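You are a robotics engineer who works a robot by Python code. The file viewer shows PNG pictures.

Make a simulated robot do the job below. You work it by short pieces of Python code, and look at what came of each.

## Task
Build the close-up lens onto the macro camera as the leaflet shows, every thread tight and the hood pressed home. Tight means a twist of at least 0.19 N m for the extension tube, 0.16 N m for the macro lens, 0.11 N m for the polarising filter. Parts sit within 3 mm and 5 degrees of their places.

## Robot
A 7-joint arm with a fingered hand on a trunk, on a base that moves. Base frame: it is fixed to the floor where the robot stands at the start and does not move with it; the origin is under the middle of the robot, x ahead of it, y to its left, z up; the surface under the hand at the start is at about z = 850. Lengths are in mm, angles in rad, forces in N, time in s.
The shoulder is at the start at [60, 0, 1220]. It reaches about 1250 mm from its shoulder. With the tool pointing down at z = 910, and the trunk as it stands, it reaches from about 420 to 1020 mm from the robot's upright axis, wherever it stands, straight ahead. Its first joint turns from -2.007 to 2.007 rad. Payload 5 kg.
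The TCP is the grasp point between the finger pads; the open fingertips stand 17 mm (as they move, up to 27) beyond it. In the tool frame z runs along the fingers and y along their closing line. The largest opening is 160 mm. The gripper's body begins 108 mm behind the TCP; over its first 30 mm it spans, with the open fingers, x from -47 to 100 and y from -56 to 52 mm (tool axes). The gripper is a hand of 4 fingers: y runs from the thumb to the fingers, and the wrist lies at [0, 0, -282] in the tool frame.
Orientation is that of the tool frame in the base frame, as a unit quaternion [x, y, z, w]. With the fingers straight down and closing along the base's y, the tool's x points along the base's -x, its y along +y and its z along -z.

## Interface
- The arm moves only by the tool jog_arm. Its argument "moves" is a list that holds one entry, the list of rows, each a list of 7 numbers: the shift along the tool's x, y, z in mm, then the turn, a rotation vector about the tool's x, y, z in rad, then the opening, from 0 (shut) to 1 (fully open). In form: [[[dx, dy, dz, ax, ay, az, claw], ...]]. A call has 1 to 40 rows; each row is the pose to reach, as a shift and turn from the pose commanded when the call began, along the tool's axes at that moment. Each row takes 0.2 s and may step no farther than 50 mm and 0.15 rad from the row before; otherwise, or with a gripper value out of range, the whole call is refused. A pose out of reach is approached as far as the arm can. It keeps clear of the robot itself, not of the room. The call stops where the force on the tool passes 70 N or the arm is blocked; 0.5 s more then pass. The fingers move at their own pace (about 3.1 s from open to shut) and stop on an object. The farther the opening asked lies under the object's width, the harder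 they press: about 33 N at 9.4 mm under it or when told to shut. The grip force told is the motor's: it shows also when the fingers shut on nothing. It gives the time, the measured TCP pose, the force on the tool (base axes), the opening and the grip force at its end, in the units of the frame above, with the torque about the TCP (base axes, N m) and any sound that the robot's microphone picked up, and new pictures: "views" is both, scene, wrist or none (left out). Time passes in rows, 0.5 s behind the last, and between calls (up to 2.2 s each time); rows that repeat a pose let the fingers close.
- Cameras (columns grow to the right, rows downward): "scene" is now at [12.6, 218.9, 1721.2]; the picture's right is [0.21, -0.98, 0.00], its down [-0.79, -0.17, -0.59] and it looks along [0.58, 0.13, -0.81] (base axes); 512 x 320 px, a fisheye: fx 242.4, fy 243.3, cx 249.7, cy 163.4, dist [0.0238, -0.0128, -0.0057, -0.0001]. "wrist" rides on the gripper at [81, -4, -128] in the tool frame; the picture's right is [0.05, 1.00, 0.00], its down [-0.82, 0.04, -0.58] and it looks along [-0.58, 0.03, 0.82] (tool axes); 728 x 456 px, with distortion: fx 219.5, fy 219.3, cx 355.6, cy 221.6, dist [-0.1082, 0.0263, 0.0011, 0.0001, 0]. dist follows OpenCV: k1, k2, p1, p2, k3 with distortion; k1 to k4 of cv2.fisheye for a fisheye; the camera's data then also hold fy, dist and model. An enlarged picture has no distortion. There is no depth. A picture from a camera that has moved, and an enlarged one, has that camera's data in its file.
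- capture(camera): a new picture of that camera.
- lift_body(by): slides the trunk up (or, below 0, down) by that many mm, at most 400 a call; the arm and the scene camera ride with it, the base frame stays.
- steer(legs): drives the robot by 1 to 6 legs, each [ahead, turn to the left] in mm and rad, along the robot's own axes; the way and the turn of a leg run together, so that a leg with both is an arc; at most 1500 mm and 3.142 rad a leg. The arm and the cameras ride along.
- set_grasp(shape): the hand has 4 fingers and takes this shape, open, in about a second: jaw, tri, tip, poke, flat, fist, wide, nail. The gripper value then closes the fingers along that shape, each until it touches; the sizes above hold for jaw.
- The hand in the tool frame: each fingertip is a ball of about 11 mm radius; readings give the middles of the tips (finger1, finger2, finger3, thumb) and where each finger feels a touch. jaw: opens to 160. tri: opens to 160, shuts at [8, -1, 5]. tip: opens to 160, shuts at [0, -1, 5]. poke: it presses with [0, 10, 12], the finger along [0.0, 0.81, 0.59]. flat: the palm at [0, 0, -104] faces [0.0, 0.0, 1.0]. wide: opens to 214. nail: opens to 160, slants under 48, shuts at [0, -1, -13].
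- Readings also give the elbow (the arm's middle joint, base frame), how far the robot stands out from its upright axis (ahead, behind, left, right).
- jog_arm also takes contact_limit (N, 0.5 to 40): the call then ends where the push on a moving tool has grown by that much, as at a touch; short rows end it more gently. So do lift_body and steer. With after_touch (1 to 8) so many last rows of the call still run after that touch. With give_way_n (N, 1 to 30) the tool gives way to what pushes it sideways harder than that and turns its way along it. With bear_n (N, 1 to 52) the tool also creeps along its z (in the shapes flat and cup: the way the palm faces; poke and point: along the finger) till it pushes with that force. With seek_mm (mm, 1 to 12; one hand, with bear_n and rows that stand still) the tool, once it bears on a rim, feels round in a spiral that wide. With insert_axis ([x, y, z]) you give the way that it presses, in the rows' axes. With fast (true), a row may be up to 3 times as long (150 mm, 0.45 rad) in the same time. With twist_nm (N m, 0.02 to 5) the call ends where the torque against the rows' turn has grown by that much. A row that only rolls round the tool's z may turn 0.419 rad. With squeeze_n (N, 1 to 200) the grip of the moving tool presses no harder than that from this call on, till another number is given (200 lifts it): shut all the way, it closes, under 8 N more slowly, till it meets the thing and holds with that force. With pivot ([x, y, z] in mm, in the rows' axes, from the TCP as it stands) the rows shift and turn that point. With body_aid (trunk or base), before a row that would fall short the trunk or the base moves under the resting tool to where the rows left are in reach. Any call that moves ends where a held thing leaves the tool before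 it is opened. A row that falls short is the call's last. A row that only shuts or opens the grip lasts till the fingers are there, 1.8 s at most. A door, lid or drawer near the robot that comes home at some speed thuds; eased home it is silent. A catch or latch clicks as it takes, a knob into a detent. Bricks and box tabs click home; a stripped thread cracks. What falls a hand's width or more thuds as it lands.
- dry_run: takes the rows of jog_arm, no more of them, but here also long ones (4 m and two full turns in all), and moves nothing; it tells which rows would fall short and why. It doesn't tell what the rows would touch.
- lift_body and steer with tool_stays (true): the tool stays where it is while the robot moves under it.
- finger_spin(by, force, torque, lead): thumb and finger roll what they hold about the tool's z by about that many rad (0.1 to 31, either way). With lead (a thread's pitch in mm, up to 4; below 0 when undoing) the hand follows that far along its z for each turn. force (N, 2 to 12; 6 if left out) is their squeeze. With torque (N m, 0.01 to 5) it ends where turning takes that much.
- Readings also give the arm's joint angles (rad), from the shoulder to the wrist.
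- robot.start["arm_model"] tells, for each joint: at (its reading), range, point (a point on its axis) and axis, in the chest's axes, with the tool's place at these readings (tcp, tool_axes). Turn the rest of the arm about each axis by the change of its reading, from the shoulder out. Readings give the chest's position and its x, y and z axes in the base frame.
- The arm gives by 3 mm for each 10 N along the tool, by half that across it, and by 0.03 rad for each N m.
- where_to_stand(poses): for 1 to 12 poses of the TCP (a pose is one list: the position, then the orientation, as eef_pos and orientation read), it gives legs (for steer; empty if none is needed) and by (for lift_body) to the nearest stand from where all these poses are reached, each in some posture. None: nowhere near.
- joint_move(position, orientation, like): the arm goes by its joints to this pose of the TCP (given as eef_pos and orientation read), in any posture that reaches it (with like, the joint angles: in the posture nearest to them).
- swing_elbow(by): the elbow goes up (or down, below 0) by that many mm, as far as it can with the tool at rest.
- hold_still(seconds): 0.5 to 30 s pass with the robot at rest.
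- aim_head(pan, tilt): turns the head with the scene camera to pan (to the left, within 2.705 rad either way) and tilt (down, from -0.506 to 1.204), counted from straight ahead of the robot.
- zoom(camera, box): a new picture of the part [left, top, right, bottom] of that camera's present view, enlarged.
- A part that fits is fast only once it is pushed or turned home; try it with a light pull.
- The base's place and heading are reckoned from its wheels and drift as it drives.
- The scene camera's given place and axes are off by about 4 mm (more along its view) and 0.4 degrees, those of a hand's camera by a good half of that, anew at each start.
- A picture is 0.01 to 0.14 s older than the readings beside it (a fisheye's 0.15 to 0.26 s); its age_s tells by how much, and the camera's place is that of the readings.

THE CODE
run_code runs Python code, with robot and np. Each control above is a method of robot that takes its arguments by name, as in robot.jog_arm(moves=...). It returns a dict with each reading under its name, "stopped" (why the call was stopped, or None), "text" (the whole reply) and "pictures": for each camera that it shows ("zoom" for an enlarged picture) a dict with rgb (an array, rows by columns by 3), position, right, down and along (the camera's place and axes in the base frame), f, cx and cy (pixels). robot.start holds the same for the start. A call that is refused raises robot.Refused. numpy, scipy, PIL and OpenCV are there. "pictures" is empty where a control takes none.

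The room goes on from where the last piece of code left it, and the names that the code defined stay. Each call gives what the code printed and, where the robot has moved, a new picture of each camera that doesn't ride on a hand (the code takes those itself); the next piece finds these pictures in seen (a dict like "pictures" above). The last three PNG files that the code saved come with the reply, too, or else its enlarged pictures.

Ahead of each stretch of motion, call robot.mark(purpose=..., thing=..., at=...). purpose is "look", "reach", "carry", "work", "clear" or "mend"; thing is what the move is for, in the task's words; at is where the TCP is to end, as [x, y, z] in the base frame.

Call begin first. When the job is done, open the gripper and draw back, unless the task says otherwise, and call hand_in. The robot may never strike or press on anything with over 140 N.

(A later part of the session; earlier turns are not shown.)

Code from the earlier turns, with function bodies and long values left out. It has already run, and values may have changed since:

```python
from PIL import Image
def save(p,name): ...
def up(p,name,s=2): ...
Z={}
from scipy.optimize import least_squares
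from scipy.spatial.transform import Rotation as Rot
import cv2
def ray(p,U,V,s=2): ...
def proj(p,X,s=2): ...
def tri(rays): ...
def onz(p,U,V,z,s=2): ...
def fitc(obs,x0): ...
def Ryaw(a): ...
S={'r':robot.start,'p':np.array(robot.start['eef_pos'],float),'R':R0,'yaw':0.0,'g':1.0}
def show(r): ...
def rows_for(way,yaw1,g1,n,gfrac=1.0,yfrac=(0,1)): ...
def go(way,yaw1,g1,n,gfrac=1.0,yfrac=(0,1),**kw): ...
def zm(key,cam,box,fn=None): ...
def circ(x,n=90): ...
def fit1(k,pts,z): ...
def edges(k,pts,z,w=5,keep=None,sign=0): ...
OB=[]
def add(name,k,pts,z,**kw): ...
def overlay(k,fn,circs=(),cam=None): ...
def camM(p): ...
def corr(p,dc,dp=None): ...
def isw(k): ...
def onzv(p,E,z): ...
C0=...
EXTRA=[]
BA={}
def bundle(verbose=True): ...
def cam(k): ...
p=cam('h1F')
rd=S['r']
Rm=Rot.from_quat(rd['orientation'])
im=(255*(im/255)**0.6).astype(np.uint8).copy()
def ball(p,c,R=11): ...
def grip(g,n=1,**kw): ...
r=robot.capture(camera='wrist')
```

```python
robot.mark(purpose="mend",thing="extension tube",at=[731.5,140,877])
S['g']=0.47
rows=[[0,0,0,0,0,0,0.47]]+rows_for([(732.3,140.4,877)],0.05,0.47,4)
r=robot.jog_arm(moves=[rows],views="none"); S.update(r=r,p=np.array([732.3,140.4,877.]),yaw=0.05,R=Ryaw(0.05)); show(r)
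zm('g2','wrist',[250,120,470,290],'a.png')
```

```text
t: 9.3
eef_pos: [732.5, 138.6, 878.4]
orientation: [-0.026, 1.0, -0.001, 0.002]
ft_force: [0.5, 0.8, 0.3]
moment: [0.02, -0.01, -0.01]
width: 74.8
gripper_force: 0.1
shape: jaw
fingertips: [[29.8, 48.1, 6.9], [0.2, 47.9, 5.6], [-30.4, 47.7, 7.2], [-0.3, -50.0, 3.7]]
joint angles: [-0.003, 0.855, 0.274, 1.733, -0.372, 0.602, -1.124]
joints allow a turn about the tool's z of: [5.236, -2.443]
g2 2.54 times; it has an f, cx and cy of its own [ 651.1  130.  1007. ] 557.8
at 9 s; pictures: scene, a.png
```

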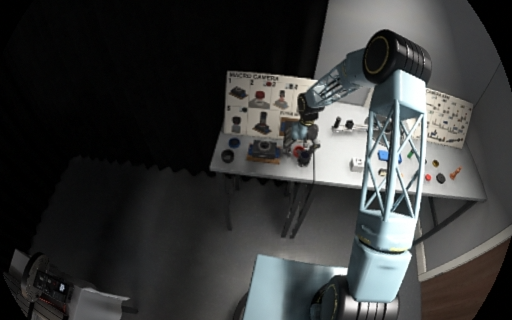

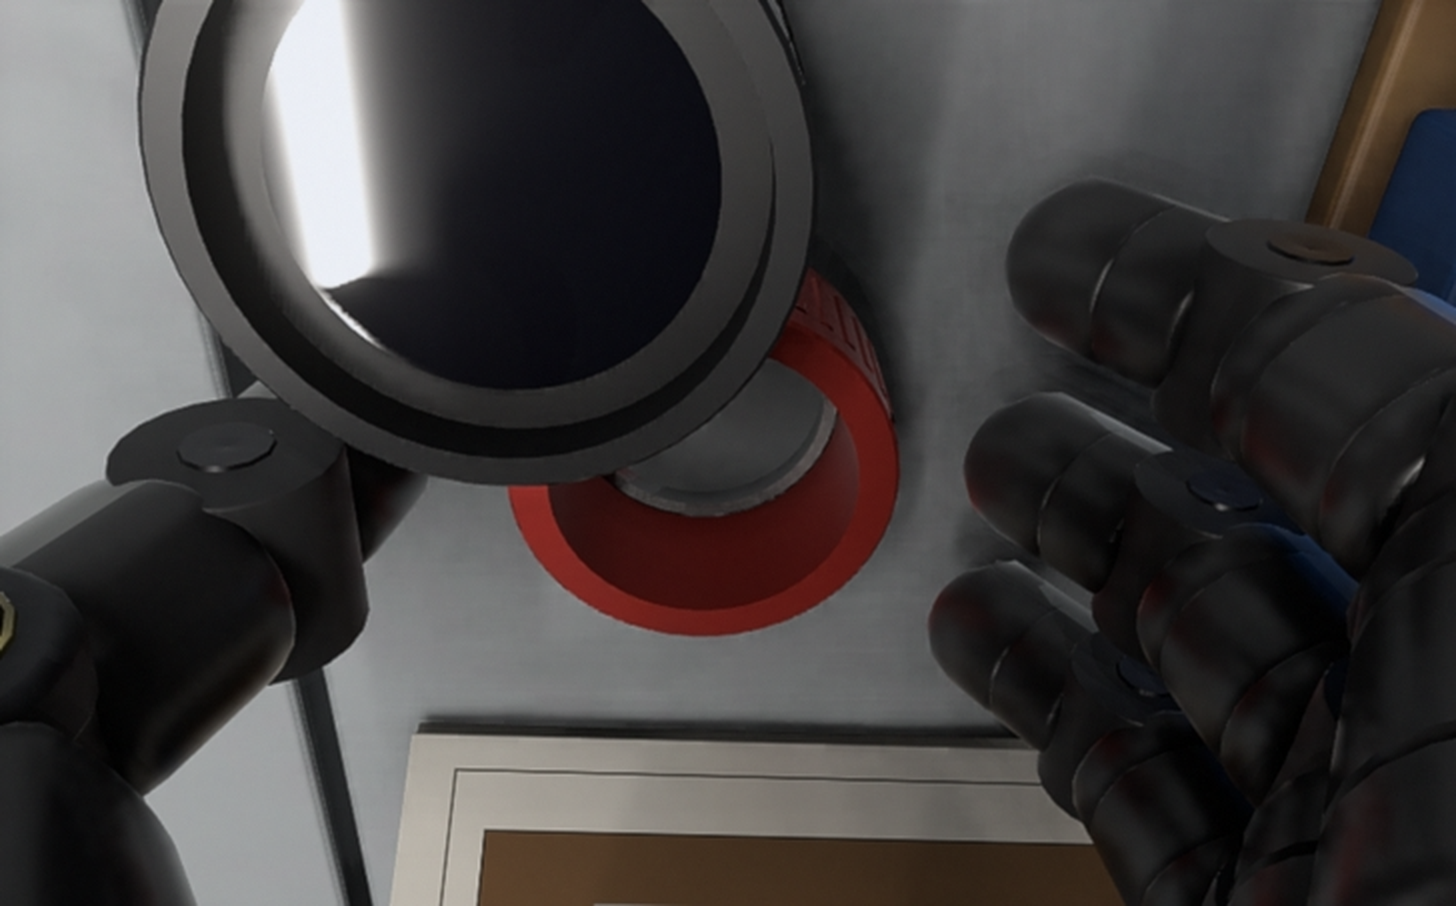

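```python
def totool(P,rd=None):
    rd=rd or S['r']; return Rot.from_quat(rd['orientation']).inv().apply(np.asarray(P)[:3]-np.array(rd['eef_pos']))
Z['g2c']=cam('g2')
e=edges('g2c',[(549,490),(700,610),(859,470),(775,358)],881.07,keep=lambda u,v:v>495 or u>780)
c=fit1('g2c',e,881.07); t=totool(c); print(t)
if np.hypot(t[0],t[1])<3.5:
    robot.mark(purpose="reach",thing="extension tube",at=[732,140,877])
    r=grip(0.0,2,squeeze_n=15,views="none"); show(r)
    zm('g3','wrist',[250,120,470,290],'a.png')
```

```text
g2c 67 [730.4  138.55 881.07  21.02] 0.02
[ 2.09  0.05 -2.68]
t: 11.2
eef_pos: [732.5, 138.7, 878.6]
orientation: [-0.027, 1.0, 0.0, 0.001]
ft_force: [1.1, 0.2, -0.5]
mean force: [-0.11, 0.08, 0.22]
moment: [0.03, -0.02, -0.02]
width: 38.9
gripper_force: 0.0
shape: jaw
fingertips: [[29.3, 20.0, 6.9], [-0.7, 37.2, 7.1], [-29.4, 20.5, 6.8], [-0.2, -37.9, 4.9]]
touch: [-, -, [-22.8, 14.9, 6.8], [-1.1, -26.8, 5.1]]
joint angles: [-0.003, 0.855, 0.276, 1.733, -0.372, 0.604, -1.126]
joints allow a turn about the tool's z of: [5.236, -2.443]
g3 2.54 times; it has an f, cx and cy of its own [ 651.1  130.  1007.2] 557.8
at 11 s; pictures: scene, a.png
```

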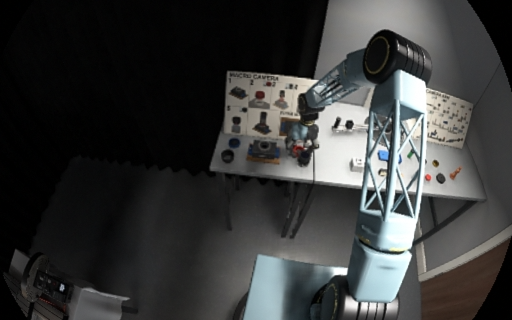

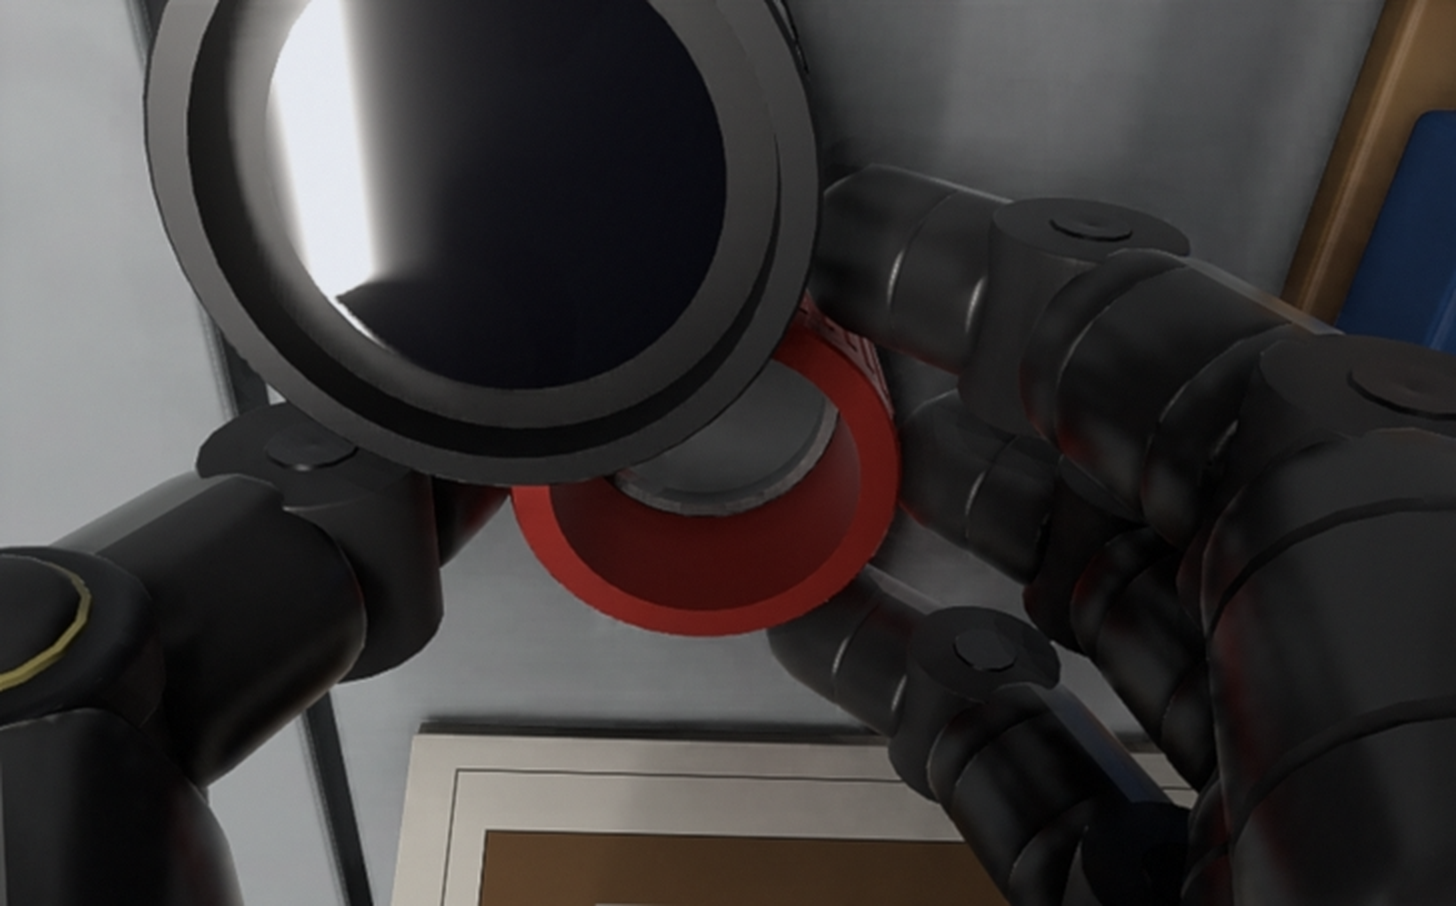

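```python
r=robot.hold_still(seconds=0.5); S['r']=r; show(r)
```

```text
t: 11.7
eef_pos: [732.3, 138.7, 878.5]
orientation: [-0.027, 1.0, 0.0, 0.001]
ft_force: [0.2, 1.5, -0.1]
mean force: [0.28, 0.58, 0.19]
moment: [0.02, 0.01, 0.0]
width: 37.3
gripper_force: 0.0
shape: jaw
fingertips: [[30.5, 13.2, 7.0], [-0.7, 37.2, 7.1], [-29.9, 21.6, 6.6], [-0.4, -38.9, 5.1]]
touch: [[21.4, 9.8, 7.5], -, [-22.9, 15.4, 7.2], [-0.3, -26.6, 5.2]]
joint angles: [-0.003, 0.855, 0.276, 1.733, -0.372, 0.604, -1.126]
at 12 s; pictures: scene
```

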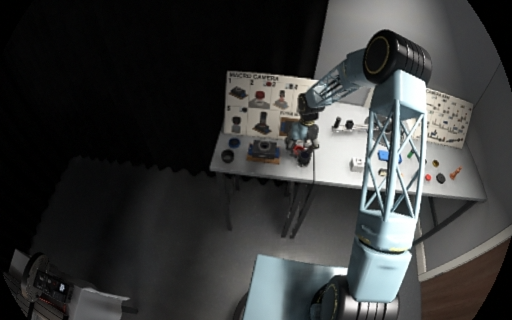

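```python
r=grip(0.0,2,views="none"); show(r)
zm('g4','wrist',[250,120,470,290],'a.png')
Z['g4c']=cam('g4')
e=edges('g4c',[(549,490),(700,610),(859,470),(775,358)],881.07,w=14,keep=lambda u,v:v>505 or u>790)
c=fit1('g4c',e,881.07); print(totool(c))
```

```text
t: 12.5
eef_pos: [732.5, 139.0, 878.3]
orientation: [-0.027, 1.0, 0.0, 0.001]
ft_force: [0.3, -0.1, 1.3]
mean force: [-0.08, 0.08, 0.03]
moment: [0.0, 0.01, 0.04]
width: 36.3
gripper_force: 10.5
shape: jaw
fingertips: [[29.8, 11.9, 5.7], [-0.1, 35.4, 6.2], [-30.3, 21.4, 5.9], [-0.5, -36.6, 4.1]]
touch: [[22.4, 7.7, 6.1], [-0.6, 25.9, 5.8], [-24.3, 15.8, 5.5], [-0.8, -26.2, 4.0]]
joint angles: [-0.003, 0.855, 0.276, 1.733, -0.372, 0.604, -1.124]
joints allow a turn about the tool's z of: [5.236, -2.443]
g4 2.54 times; it has an f, cx and cy of its own [ 651.2  130.3 1006.9] 557.8
g4c 73 [731.89 138.85 881.07  21.14] 0.06
[ 0.61 -0.12 -2.77]
at 13 s; pictures: scene, a.png
```

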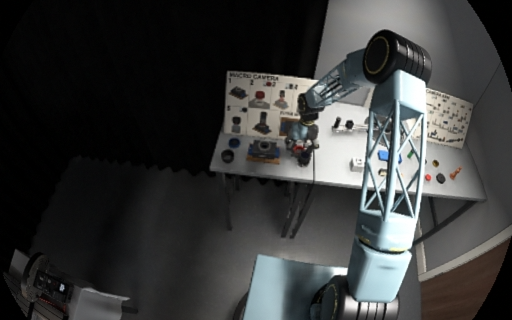

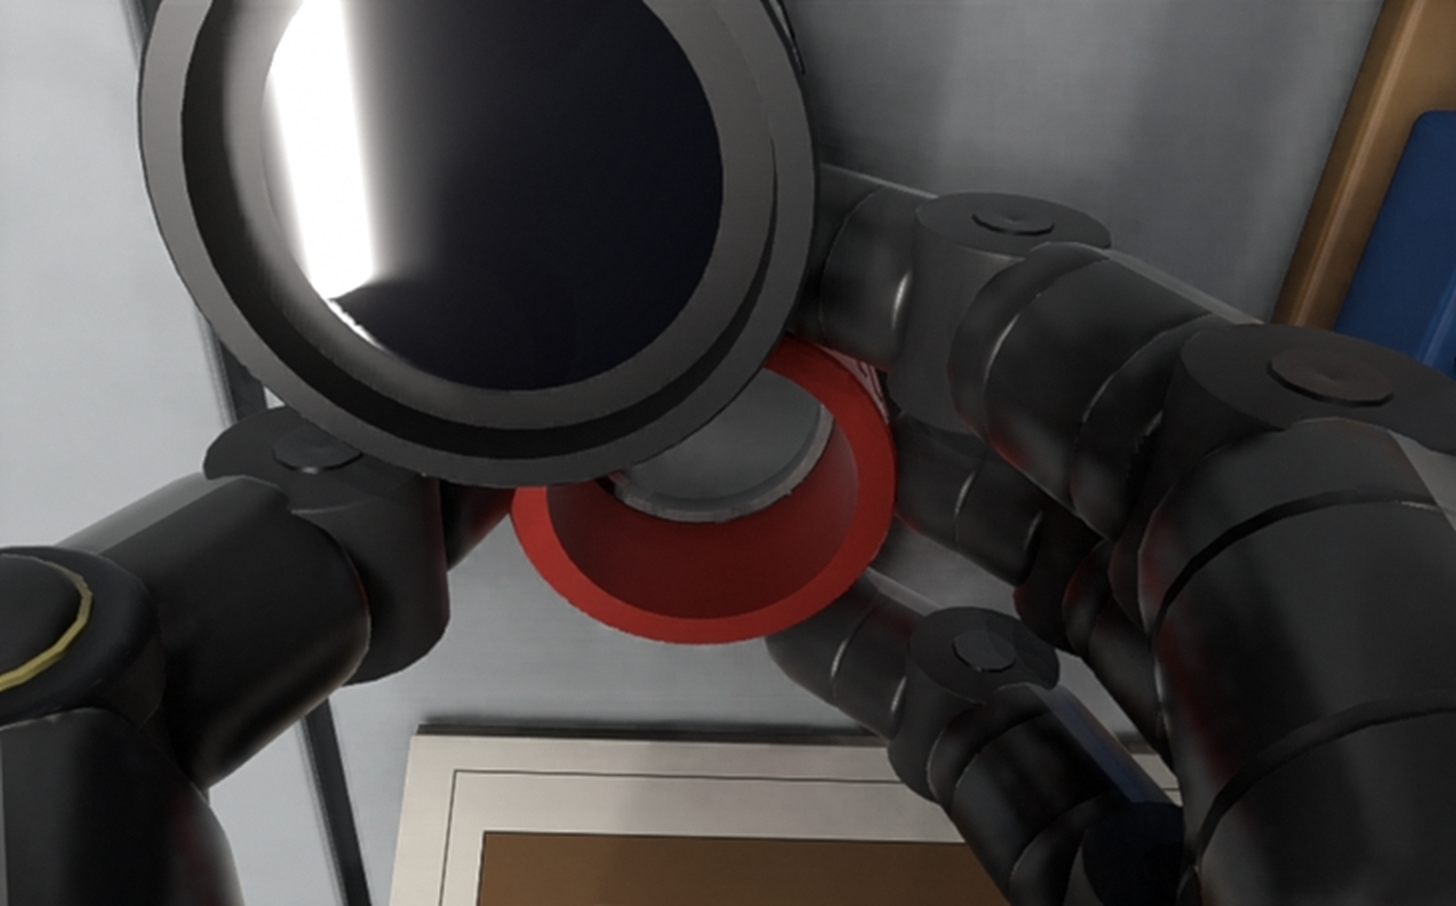

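```python
robot.mark(purpose="carry",thing="extension tube",at=[699,295,940])
yaw1=1.80
off=Ryaw(yaw1).apply([-2.7,-0.5,0]); tgt=np.array([699.2,295.2,965])-off; print(tgt)
way=[(735,144,905),(735,168,955),(716,245,975),tuple(tgt)]
rows=rows_for(way,yaw1,0.0,22,yfrac=(0.34,1)); A=np.array(rows); print(np.abs(np.diff(A[:,5])).max(),np.linalg.norm(np.diff(A[:,:3],axis=0),axis=1).max())
print(robot.dry_run(moves=[rows])['text'])
r=go(way,yaw1,0.0,22,yfrac=(0.34,1),views="none"); show(r)
zm('c1','wrist',[250,110,470,290],'a.png')
zm('c1s','scene',[238,112,290,164],'b.png')
r1=robot.capture(camera='wrist'); up(r1['pictures']['wrist'],'c.png')
```

```text
[699.33 292.46 965.  ]
0.13845690953408407 14.046735575620097
every row is in reach
fingertips at the last pose, as now bent (base frame): [[694.0, 260.0, 959.0], [665.0, 284.0, 959.0], [672.0, 316.0, 959.0], [735.0, 300.0, 961.0]]
t: 17.4
eef_pos: [700.8, 292.5, 966.0]
orientation: [0.783, -0.622, 0.001, 0.0]
ft_force: [-0.8, 0.8, -0.7]
moment: [-0.05, 0.01, -0.01]
width: 36.3
gripper_force: 15.3
shape: jaw
fingertips: [[29.8, 11.9, 5.7], [-0.1, 35.4, 6.2], [-30.3, 21.4, 5.9], [0.2, -36.1, 4.1]]
touch: [[22.7, 8.5, 5.9], [0.2, 27.5, 5.4], [-23.5, 14.9, 6.5], [0.3, -26.4, 4.2]]
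joint angles: [0.068, 0.867, 0.724, 1.686, -0.723, 0.873, -2.405]
joints allow a turn about the tool's z of: [6.283, -0.873]
c1 2.39 times; it has an f, cx and cy of its own [ 721.8  214.1 1093.5] 524.8
c1s 7.88 times; it has an f, cx and cy of its own [  13.   219.2 1721.1] 1910.0
at 17 s; pictures: scene, a.png, b.png, c.png
```

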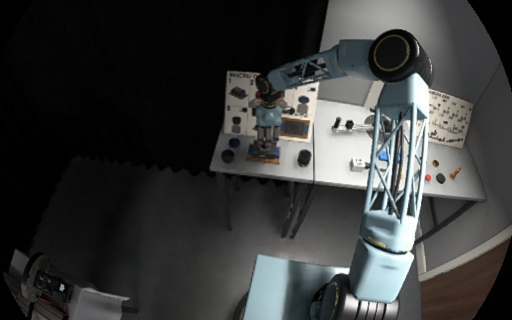

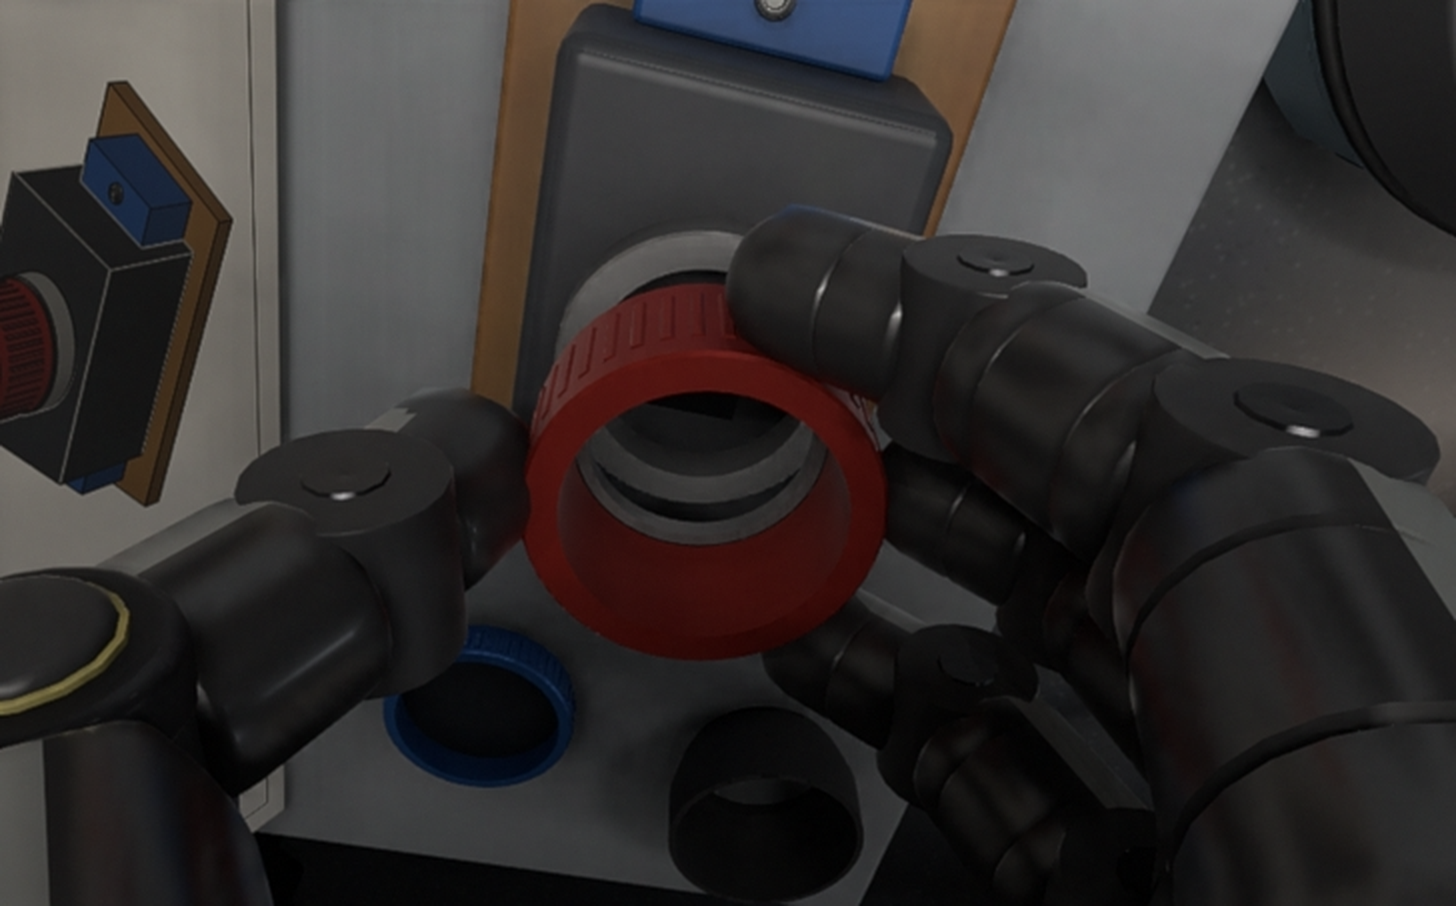

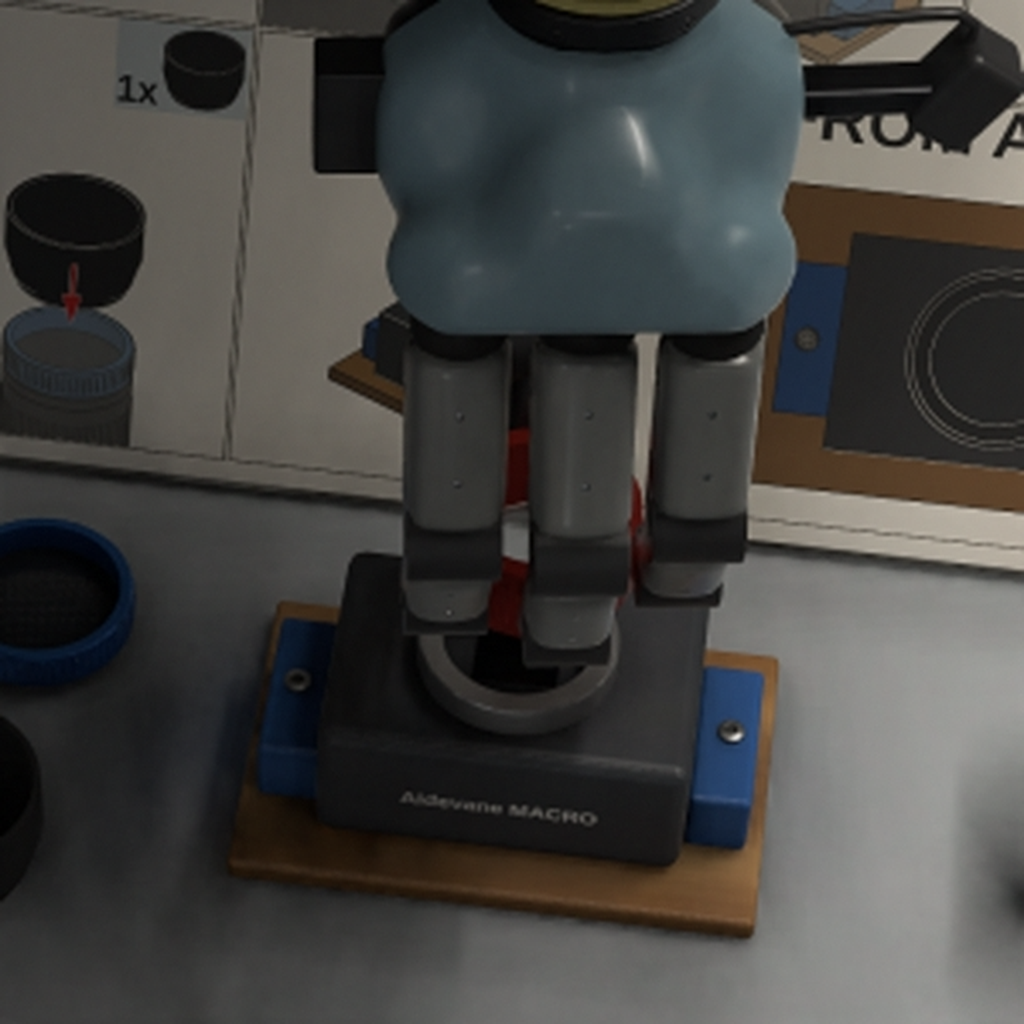

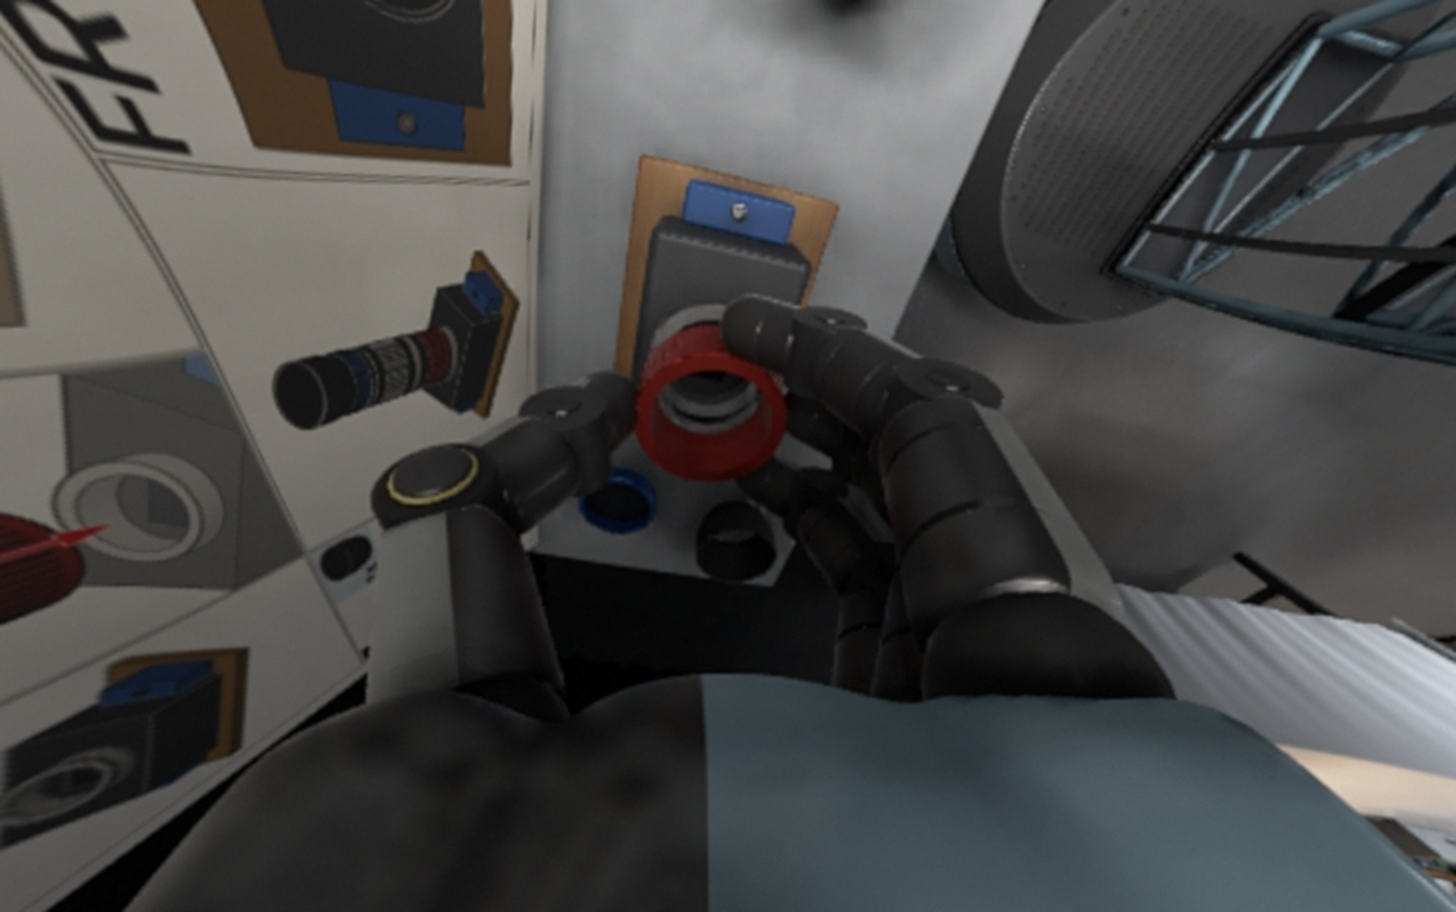

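```python
def upg(p,name,g=0.6):
    im=np.asarray(Image.fromarray(np.asarray(p['rgb']).astype(np.uint8)).resize((p['rgb'].shape[1]*2,p['rgb'].shape[0]*2),Image.LANCZOS)).astype(float)
    Image.fromarray((255*(im/255)**g).astype(np.uint8)).save(name)
def zm(key,camn,box,fn=None,g=0.65):
    r=robot.zoom(camera=camn,box=box); Z[key]=r['pictures']['zoom']; Z[key]['read']=S['r']
    if fn: upg(Z[key],fn,g)
zm('c1T','wrist',[305,145,410,245],'a.png')
zm('c1F','wrist',[280,222,400,298],'b.png')
zm('c1B','wrist',[300,65,430,150],'c.png')
```

```text
at 17 s; pictures: a.png, b.png, c.png
```

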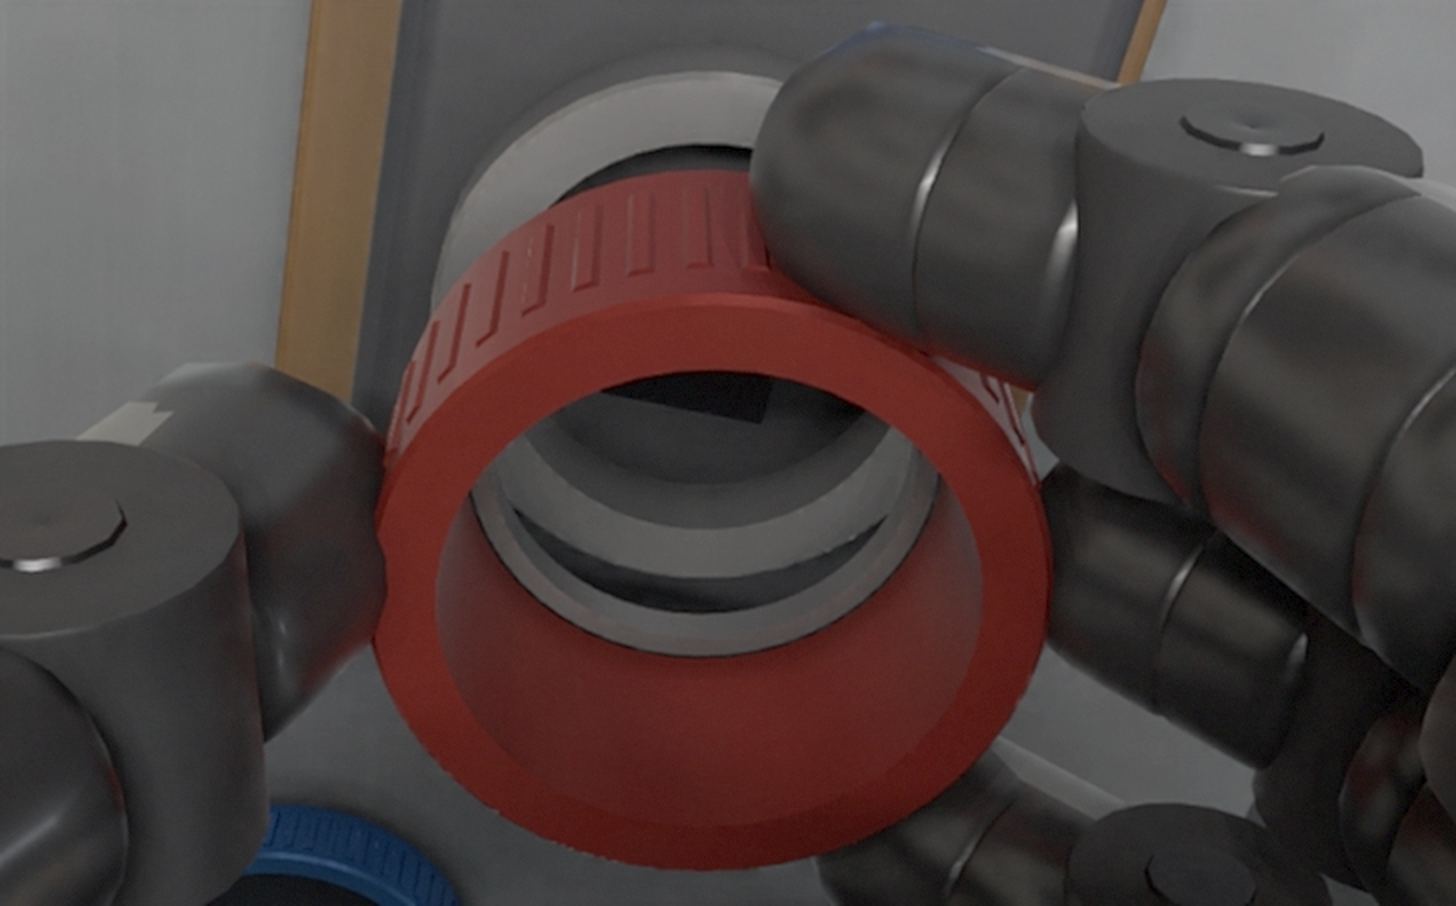

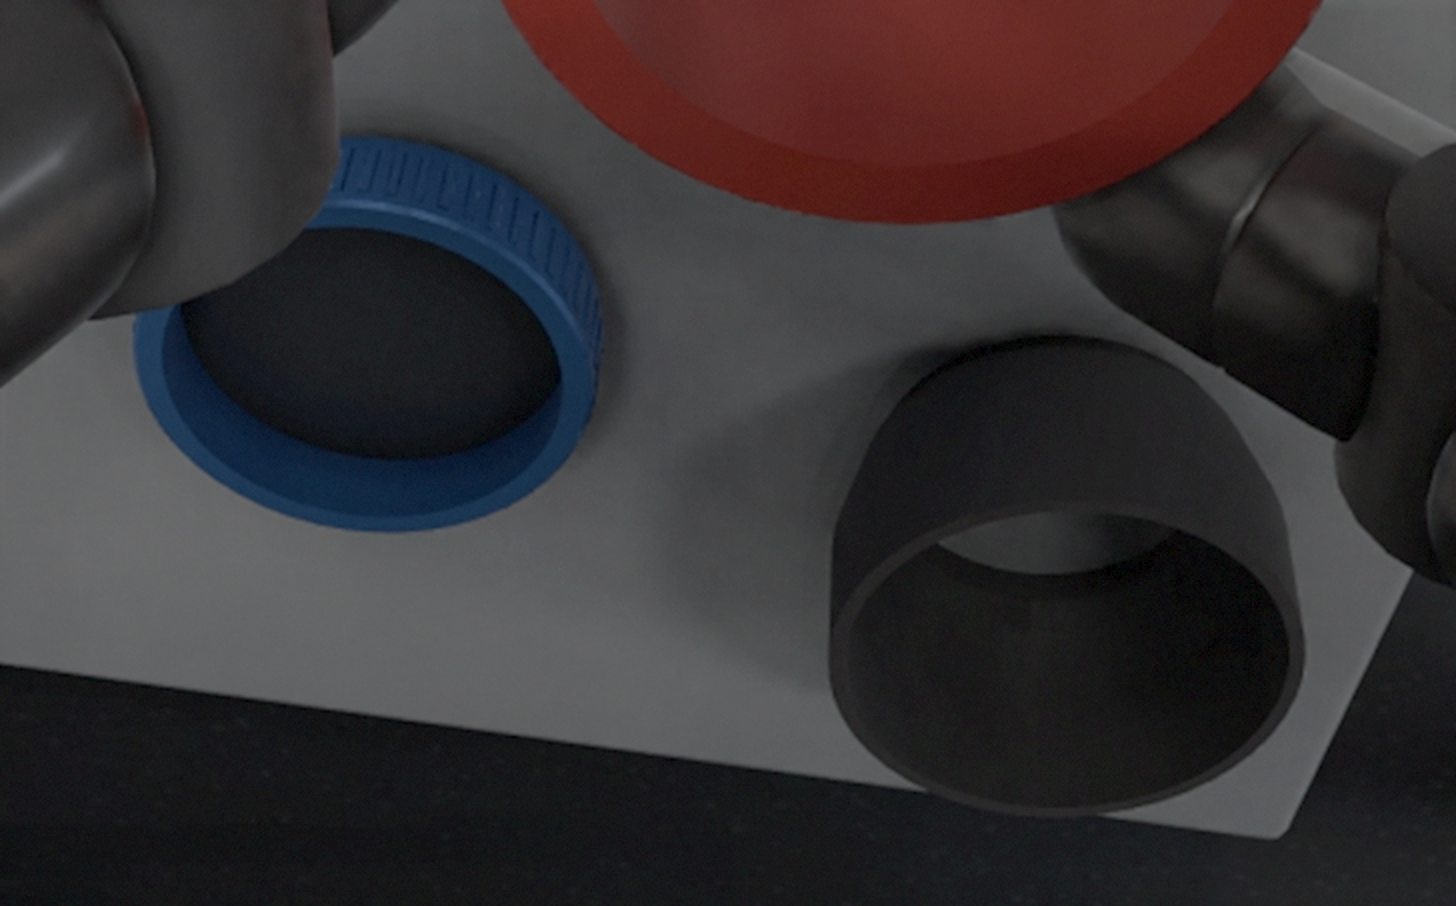

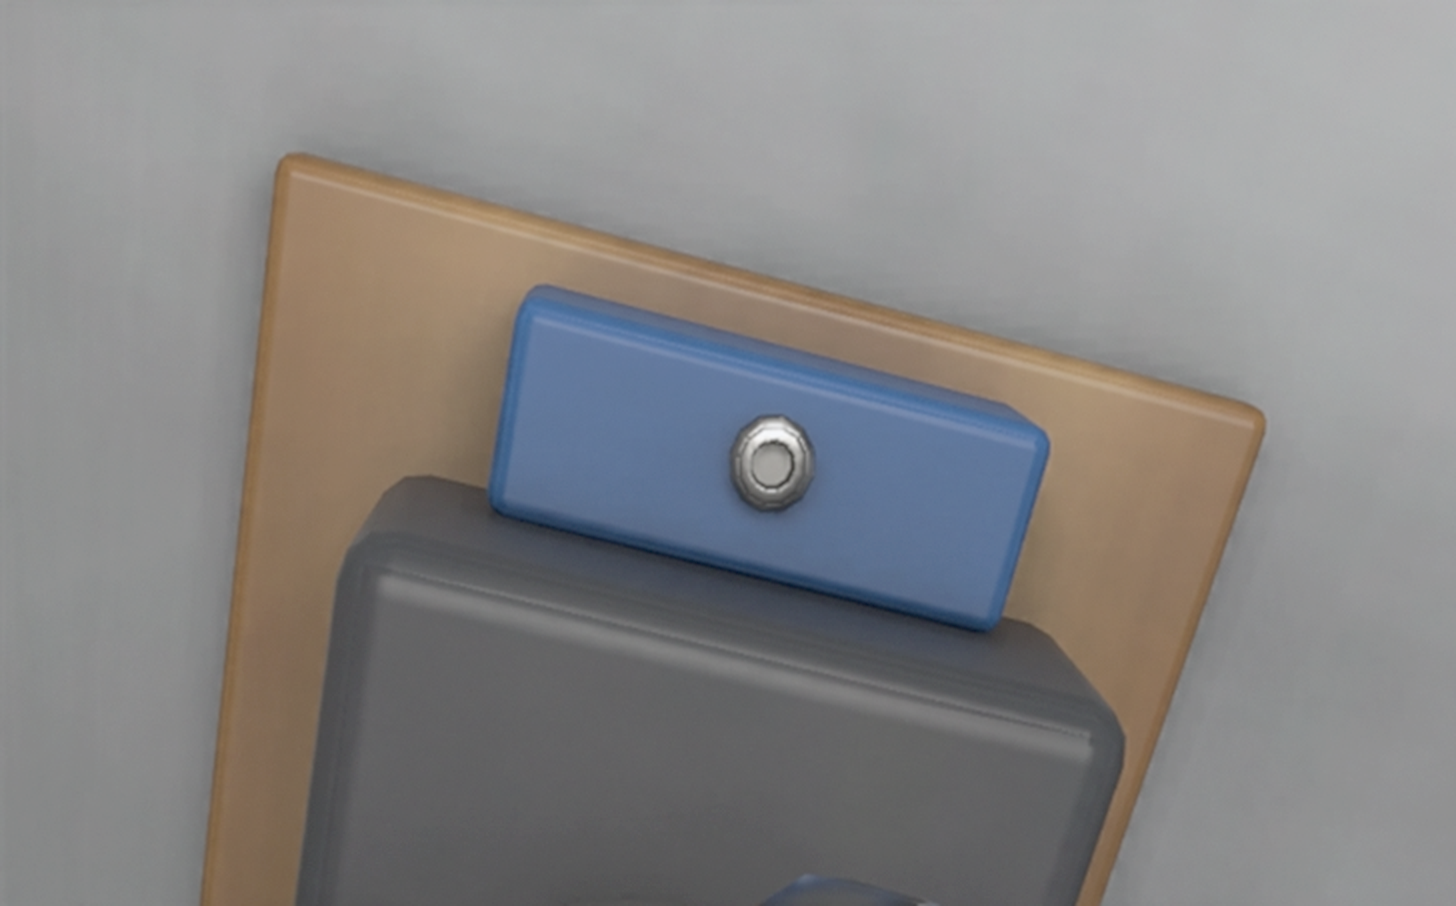

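```python
add('mount_in','c1T',[(580,182),(700,145),(715,529),(560,478),(860,480)],914,keep=lambda u,v:(v<190 and 590<u<745) or (v>455 and 545<u<870))
add('filt_in','c1F',[(163,360),(380,518),(561,385),(360,228)],868,keep=lambda u,v:not(u<320 and v<320))
C0['hood_in']=[633,446,889,28]; C0['hood_out']=[633,446,889,30]
add('hood_in','c1F',[(845,660),(1065,513),(1290,660),(1065,804)],889)
add('hood_in','wL',[(835,398),(878,435),(1158,208),(1108,170)],889,w=4)
C0['held_tube']=[700,295,969,21.2]
add('held_tube','c1T',[(436,590),(710,371),(983,590),(710,826)],969)
EXTRA.append(lambda C,w,dp:(C['held_tube'][3]-C['tube_in'][3])/0.02)
PTS={'screw':[('sM',734,570),('wM',395,489),('h1M',343,433),('c1B',772,464)],'sens':[('wM',793,553),('h1M',765,603)]}
def ptres(C,w,dp):
    out=[]
    rs=[ray(corr(Z[k],w,dp[Z[k]['read']['t']]),u,v) for k,u,v in PTS['screw'] if isw(k)]
    X,_=tri(rs)
    for o,d in rs: out+=list(np.cross(X-o,d)/0.15)
    return np.array(out)
EXTRA.append(ptres)
bundle()
print(totool(BA['C']['held_tube']), BA['C']['mount_in'][:3]-BA['C']['held_tube'][:3])
overlay('c1T','a.png'); overlay('c1F','b.png')
```

```text
mount_in c1T 47 [699.46 295.1  914.    20.84] 0.02
filt_in c1F 98 [726.66 440.19 868.    24.  ] 0.05
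hood_in c1F 104 [637.51 442.8  889.    26.66] 0.08
hood_in wL 115 [636.14 436.3  889.    26.6 ] 0.06
held_tube c1T 105 [699.94 291.39 969.    20.54] 0.13
wrist [-0.19  0.53 -1.1  -0.61  5.65  0.34] [0.43 1.09 1.51 1.   1.37 1.71]
scene [ 0.9  -0.59  6.38 -3.36  3.95 -1.16] [1.88 1.72 2.16 1.31 1.76 1.62]
0.0 [-0.11  0.02  0.22 -0.55 -0.73  0.49]
2.5 [ 0.1  -0.03 -0.32  0.52  0.43 -0.1 ]
17.4 [-0.02  0.01  0.14 -0.58  0.75  0.16]
filt_in [725.01 440.57 868.35  24.02] [0.69 0.74 2.   0.05]
glass [683.61 115.53 912.    19.72] [0.34 0.35 1.93 0.04]
held_tube [698.62 293.47 966.57  21.17] [0.46 0.48 1.91 0.05]
hood_in [634.41 446.33 886.83  27.14] [0.65 0.69 1.96 0.06]
lens_out [683.62 115.54 916.84  27.71] [0.34 0.35 1.93 0.06]
mount_in [698.27 295.36 913.89  21.07] [0.46 0.48 1.95 0.05]
tube_in [755.43 143.68 880.72  21.17] [0.43 0.44 1.96 0.05]
rms 0.24660720832638192
[-1.43  1.9  -0.57] [ -0.35   1.89 -52.68]
at 17 s; pictures: a.png, b.png
```

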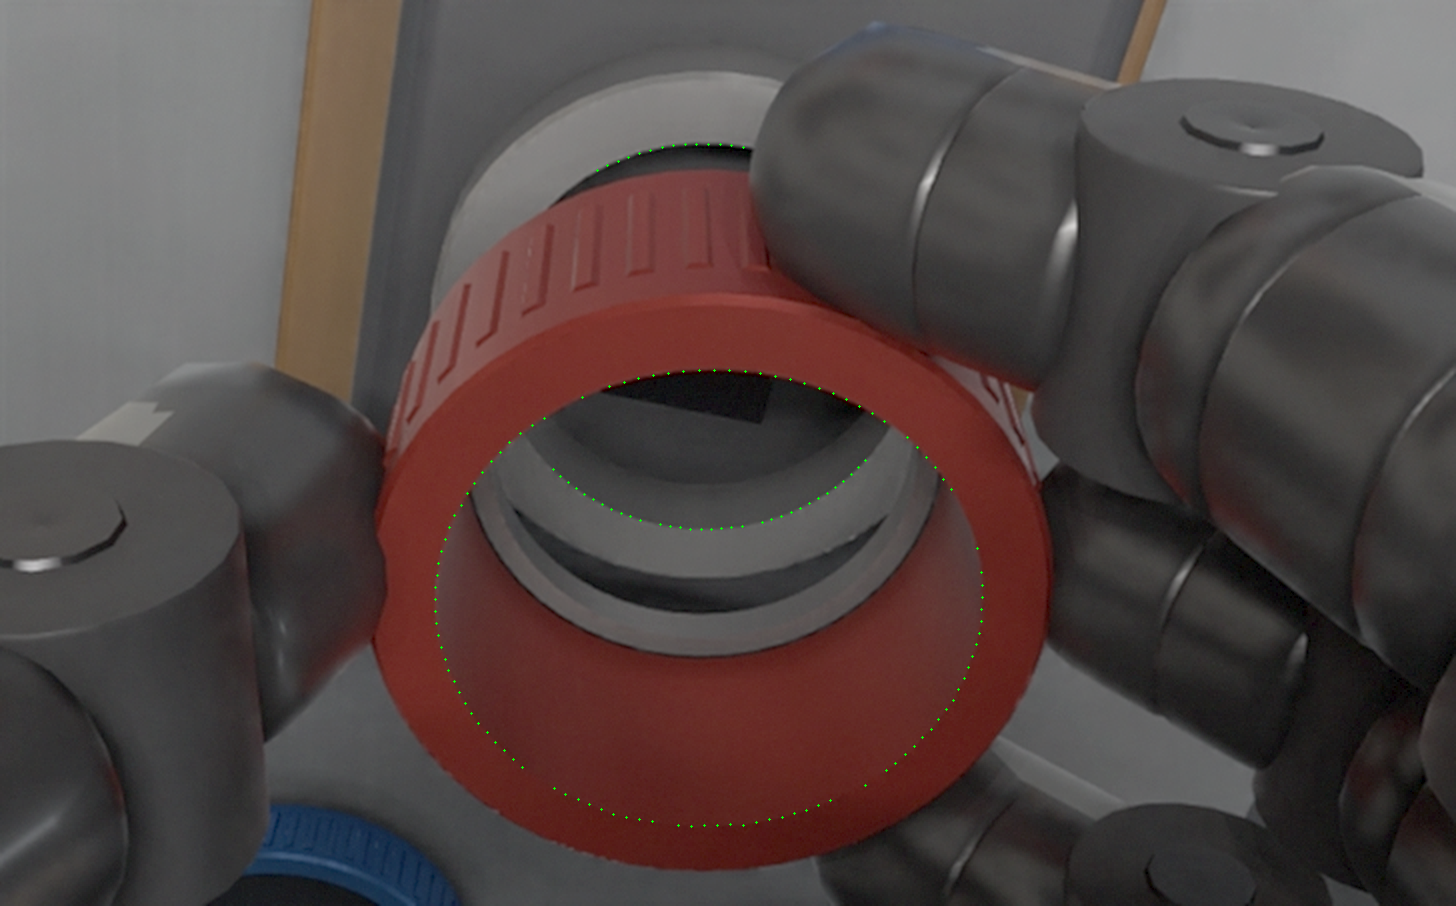

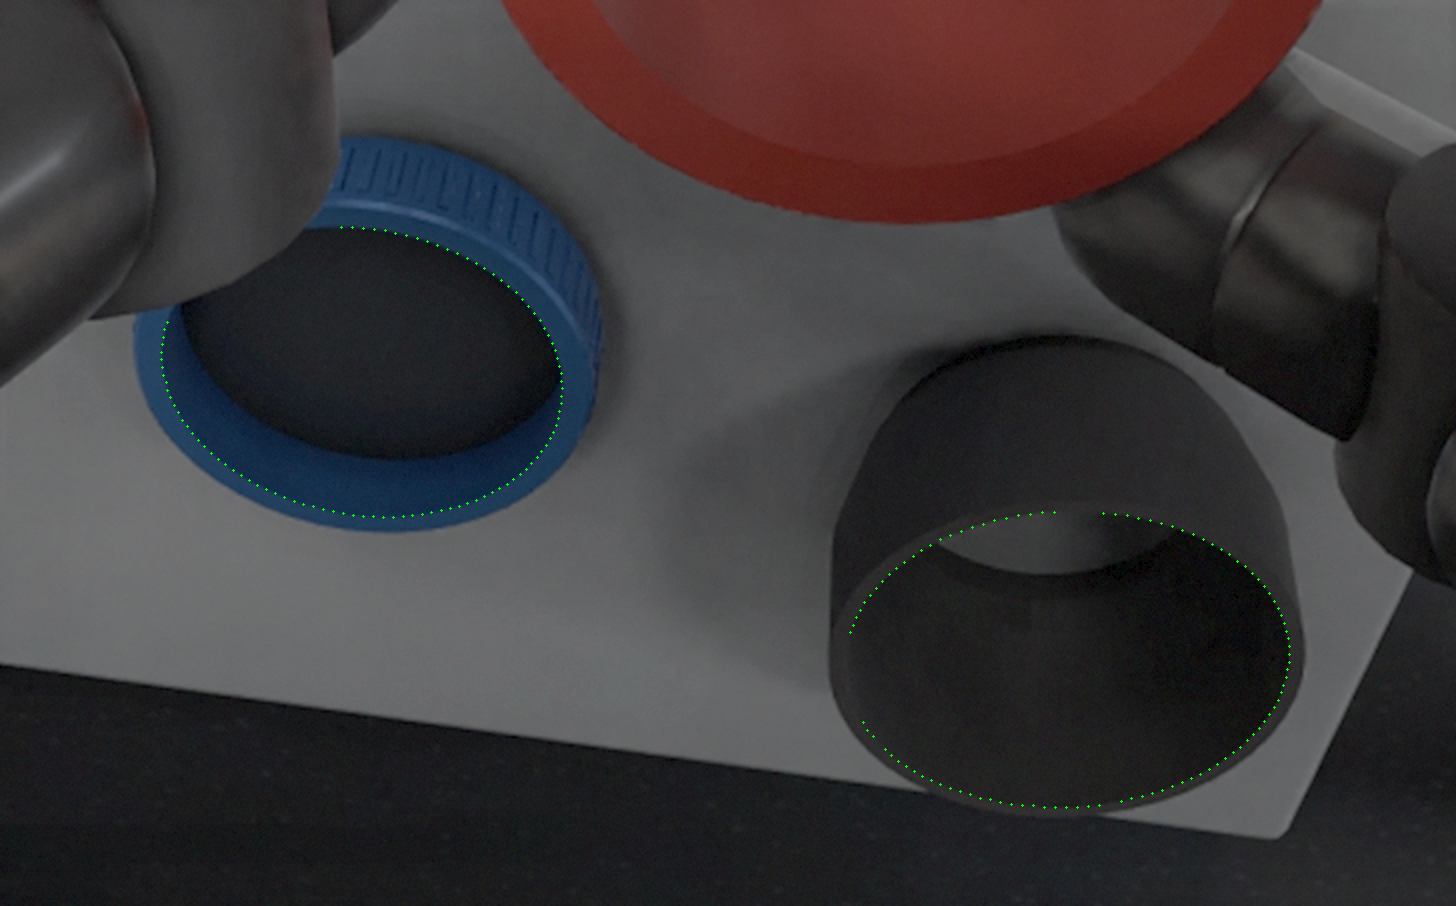

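```python
# model from the standing tube
Z['h1Tc']=cam('h1T')
eb=edges('h1Tc',[(560,552),(728,627),(900,545),(957,400)],856,w=4,keep=lambda u,v:v>400 and u>570)
c=BA['C']['tube_in']
def zfit(p,E,c,x0):
    def f(x):
        P=onzv(p,E,x[0]); return np.hypot(*(P[:,:2]-c[:2]).T)-x[1]
    r=least_squares(f,x0); return r.x,np.std(r.fun)
print('step edge',zfit(Z['h1Tc'],eb,c,[856,21]))
eb2=edges('h1Tc',[(600,545),(728,589),(860,540),(932,400)],851,w=4,keep=lambda u,v:v>400 and u>600)
print('bottom edge',zfit(Z['h1Tc'],eb2,c,[851,19]))
eo=edges('h1Tc',[(409,480),(728,788),(1047,480),(520,715)],880,w=4,keep=lambda u,v:v>500)
print('outer',zfit(Z['h1Tc'],eo,c,[880,27]))
def posefit(p,items,x0):
    # items: (edge pts, depth below top, radius); x: centre of top, tilt x, tilt y
    def f(x):
        n=np.array([x[3],x[4],1.]); n/=np.linalg.norm(n); e=[]
        for E,dz,R in items:
            c=x[:3]-n*dz
            u=(E[:,0]+.5)/2-.5; v=(E[:,1]+.5)/2-.5
            d=p['along'][None]+np.outer((u-p['cx'])/p['f'],p['right'])+np.outer((v-p['cy'])/p['f'],p['down'])
            P=p['position']+d*(((c-p['position'])@n)/(d@n))[:,None]
            e.append(np.linalg.norm(P-c,axis=1)-R)
        return np.concatenate(e)
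    r=least_squares(f,np.r_[x0,0,0]); return r.x,np.std(r.fun)
Z['c1Tc']=cam('c1T')
Et=[e for n,k,e in OB if n=='held_tube'][0]
Eb=edges('c1Tc',[(480,520),(560,612),(705,657),(860,605),(930,505)],941.5,w=4,keep=lambda u,v:v>505)
x,s=posefit(Z['c1Tc'],[(Et,0,21.17)],[698,293,966]); print('top only',x[:3],np.degrees(x[3:]),s)
x,s=posefit(Z['h1Tc'],[([e for n,k,e in OB if n=='tube_in' and k=='h1T'][0],0,21.17)],[755,143,880]); print('standing',x[:3],np.degrees(x[3:]),s)
```

```text
h1Tc 46 [755.47 143.64 856.    20.82] 0.02
step edge (array([856.26,  20.74]), np.float64(0.02512786936745972))
h1Tc 32 [755.48 143.61 851.    19.12] 0.06
bottom edge (array([851.49,  18.96]), np.float64(0.053648985891459805))
h1Tc 57 [755.53 143.66 880.    26.72] 0.02
outer (array([880.21,  26.7 ]), np.float64(0.038312008124183325))
c1Tc 50 [699.24 293.21 941.5   21.02] 0.03
top only [698.68 293.01 967.36] [-1.13  0.76] 0.04488239212648017
standing [755.43 143.68 880.83] [0.07 0.3 ] 0.024038225429268114
at 17 s; pictures: none, as the robot has not moved
```

```python
Eo=edges('c1Tc',[(385,680),(500,812),(700,870),(960,780),(1040,650)],967,w=6,keep=lambda u,v:v>660)
x,s=posefit(Z['c1Tc'],[(Et,0,21.17),(Eb,880.72-856.26,20.74),(Eo,0.5,26.7)],[698,293,966]); print('all',x[:3],np.degrees(x[3:]),s)
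x2,s=posefit(Z['c1Tc'],[(Et,0,21.17),(Eb,880.72-856.26,20.74)],[698,293,966]); print('two',x2[:3],np.degrees(x2[3:]),s)
n=np.array([x[3],x[4],1.]);n/=np.linalg.norm(n)
bot=x[:3]-30*n; print('bottom',bot,'tool',totool(bot),'top tool',totool(x[:3]))
print(Rot.from_quat(S['r']['orientation']).apply([0,0,-1])*57.3, S['p'], S['r']['eef_pos'])
```

```text
c1Tc 53 [699.1  292.49 967.    26.65] 0.07
all [698.64 293.18 967.02] [-1.18  0.6 ] 0.06973649027553751
two [698.67 293.04 967.31] [-1.21  0.65] 0.0395426258859475
bottom [699.25 292.87 937.03] tool [-0.75  1.46 28.97] top tool [-1.15  1.95 -1.02]
[-0.09  0.07 57.3 ] [699.33 292.46 965.  ] [700.8, 292.5, 966.0]
at 17 s; pictures: none, as the robot has not moved
```

```python
HB=totool(bot); HT=totool(x[:3]); M=BA['C']['mount_in'].copy()
def want(Mxyz,hb,h,yaw=None):
    return np.array([Mxyz[0],Mxyz[1],Mxyz[2]+h])-Ryaw(S['yaw'] if yaw is None else yaw).apply(hb)
w=want(M,HB,3.0); print(w)
r=go([w],S['yaw'],0.0,4,views="none"); show(r)
def held(hb,rd=None):
    rd=rd or S['r']; return np.array(rd['eef_pos'])+Rot.from_quat(rd['orientation']).apply(hb)
print('spigot - mount',held(HB)-M[:3])
zm('c2T','wrist',[305,145,410,245],'a.png')
```

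```text
[699.87 294.96 945.86]
t: 18.6
eef_pos: [700.3, 293.6, 946.7]
orientation: [0.783, -0.622, -0.001, 0.0]
ft_force: [-0.4, -0.3, -0.2]
moment: [-0.02, 0.02, 0.02]
width: 36.3
gripper_force: 15.3
shape: jaw
fingertips: [[29.8, 11.9, 5.7], [-0.1, 35.4, 6.2], [-30.3, 21.4, 5.9], [0.2, -36.1, 4.1]]
touch: [[22.7, 8.4, 6.1], [-0.2, 27.4, 6.1], [-24.4, 15.2, 5.6], [-0.4, -26.0, 3.9]]
joint angles: [0.054, 0.892, 0.705, 1.684, -0.738, 0.85, -2.391]
joints allow a turn about the tool's z of: [6.283, -0.873]
spigot - mount [ 0.39 -1.32  3.84]
at 19 s; pictures: scene, a.png
```

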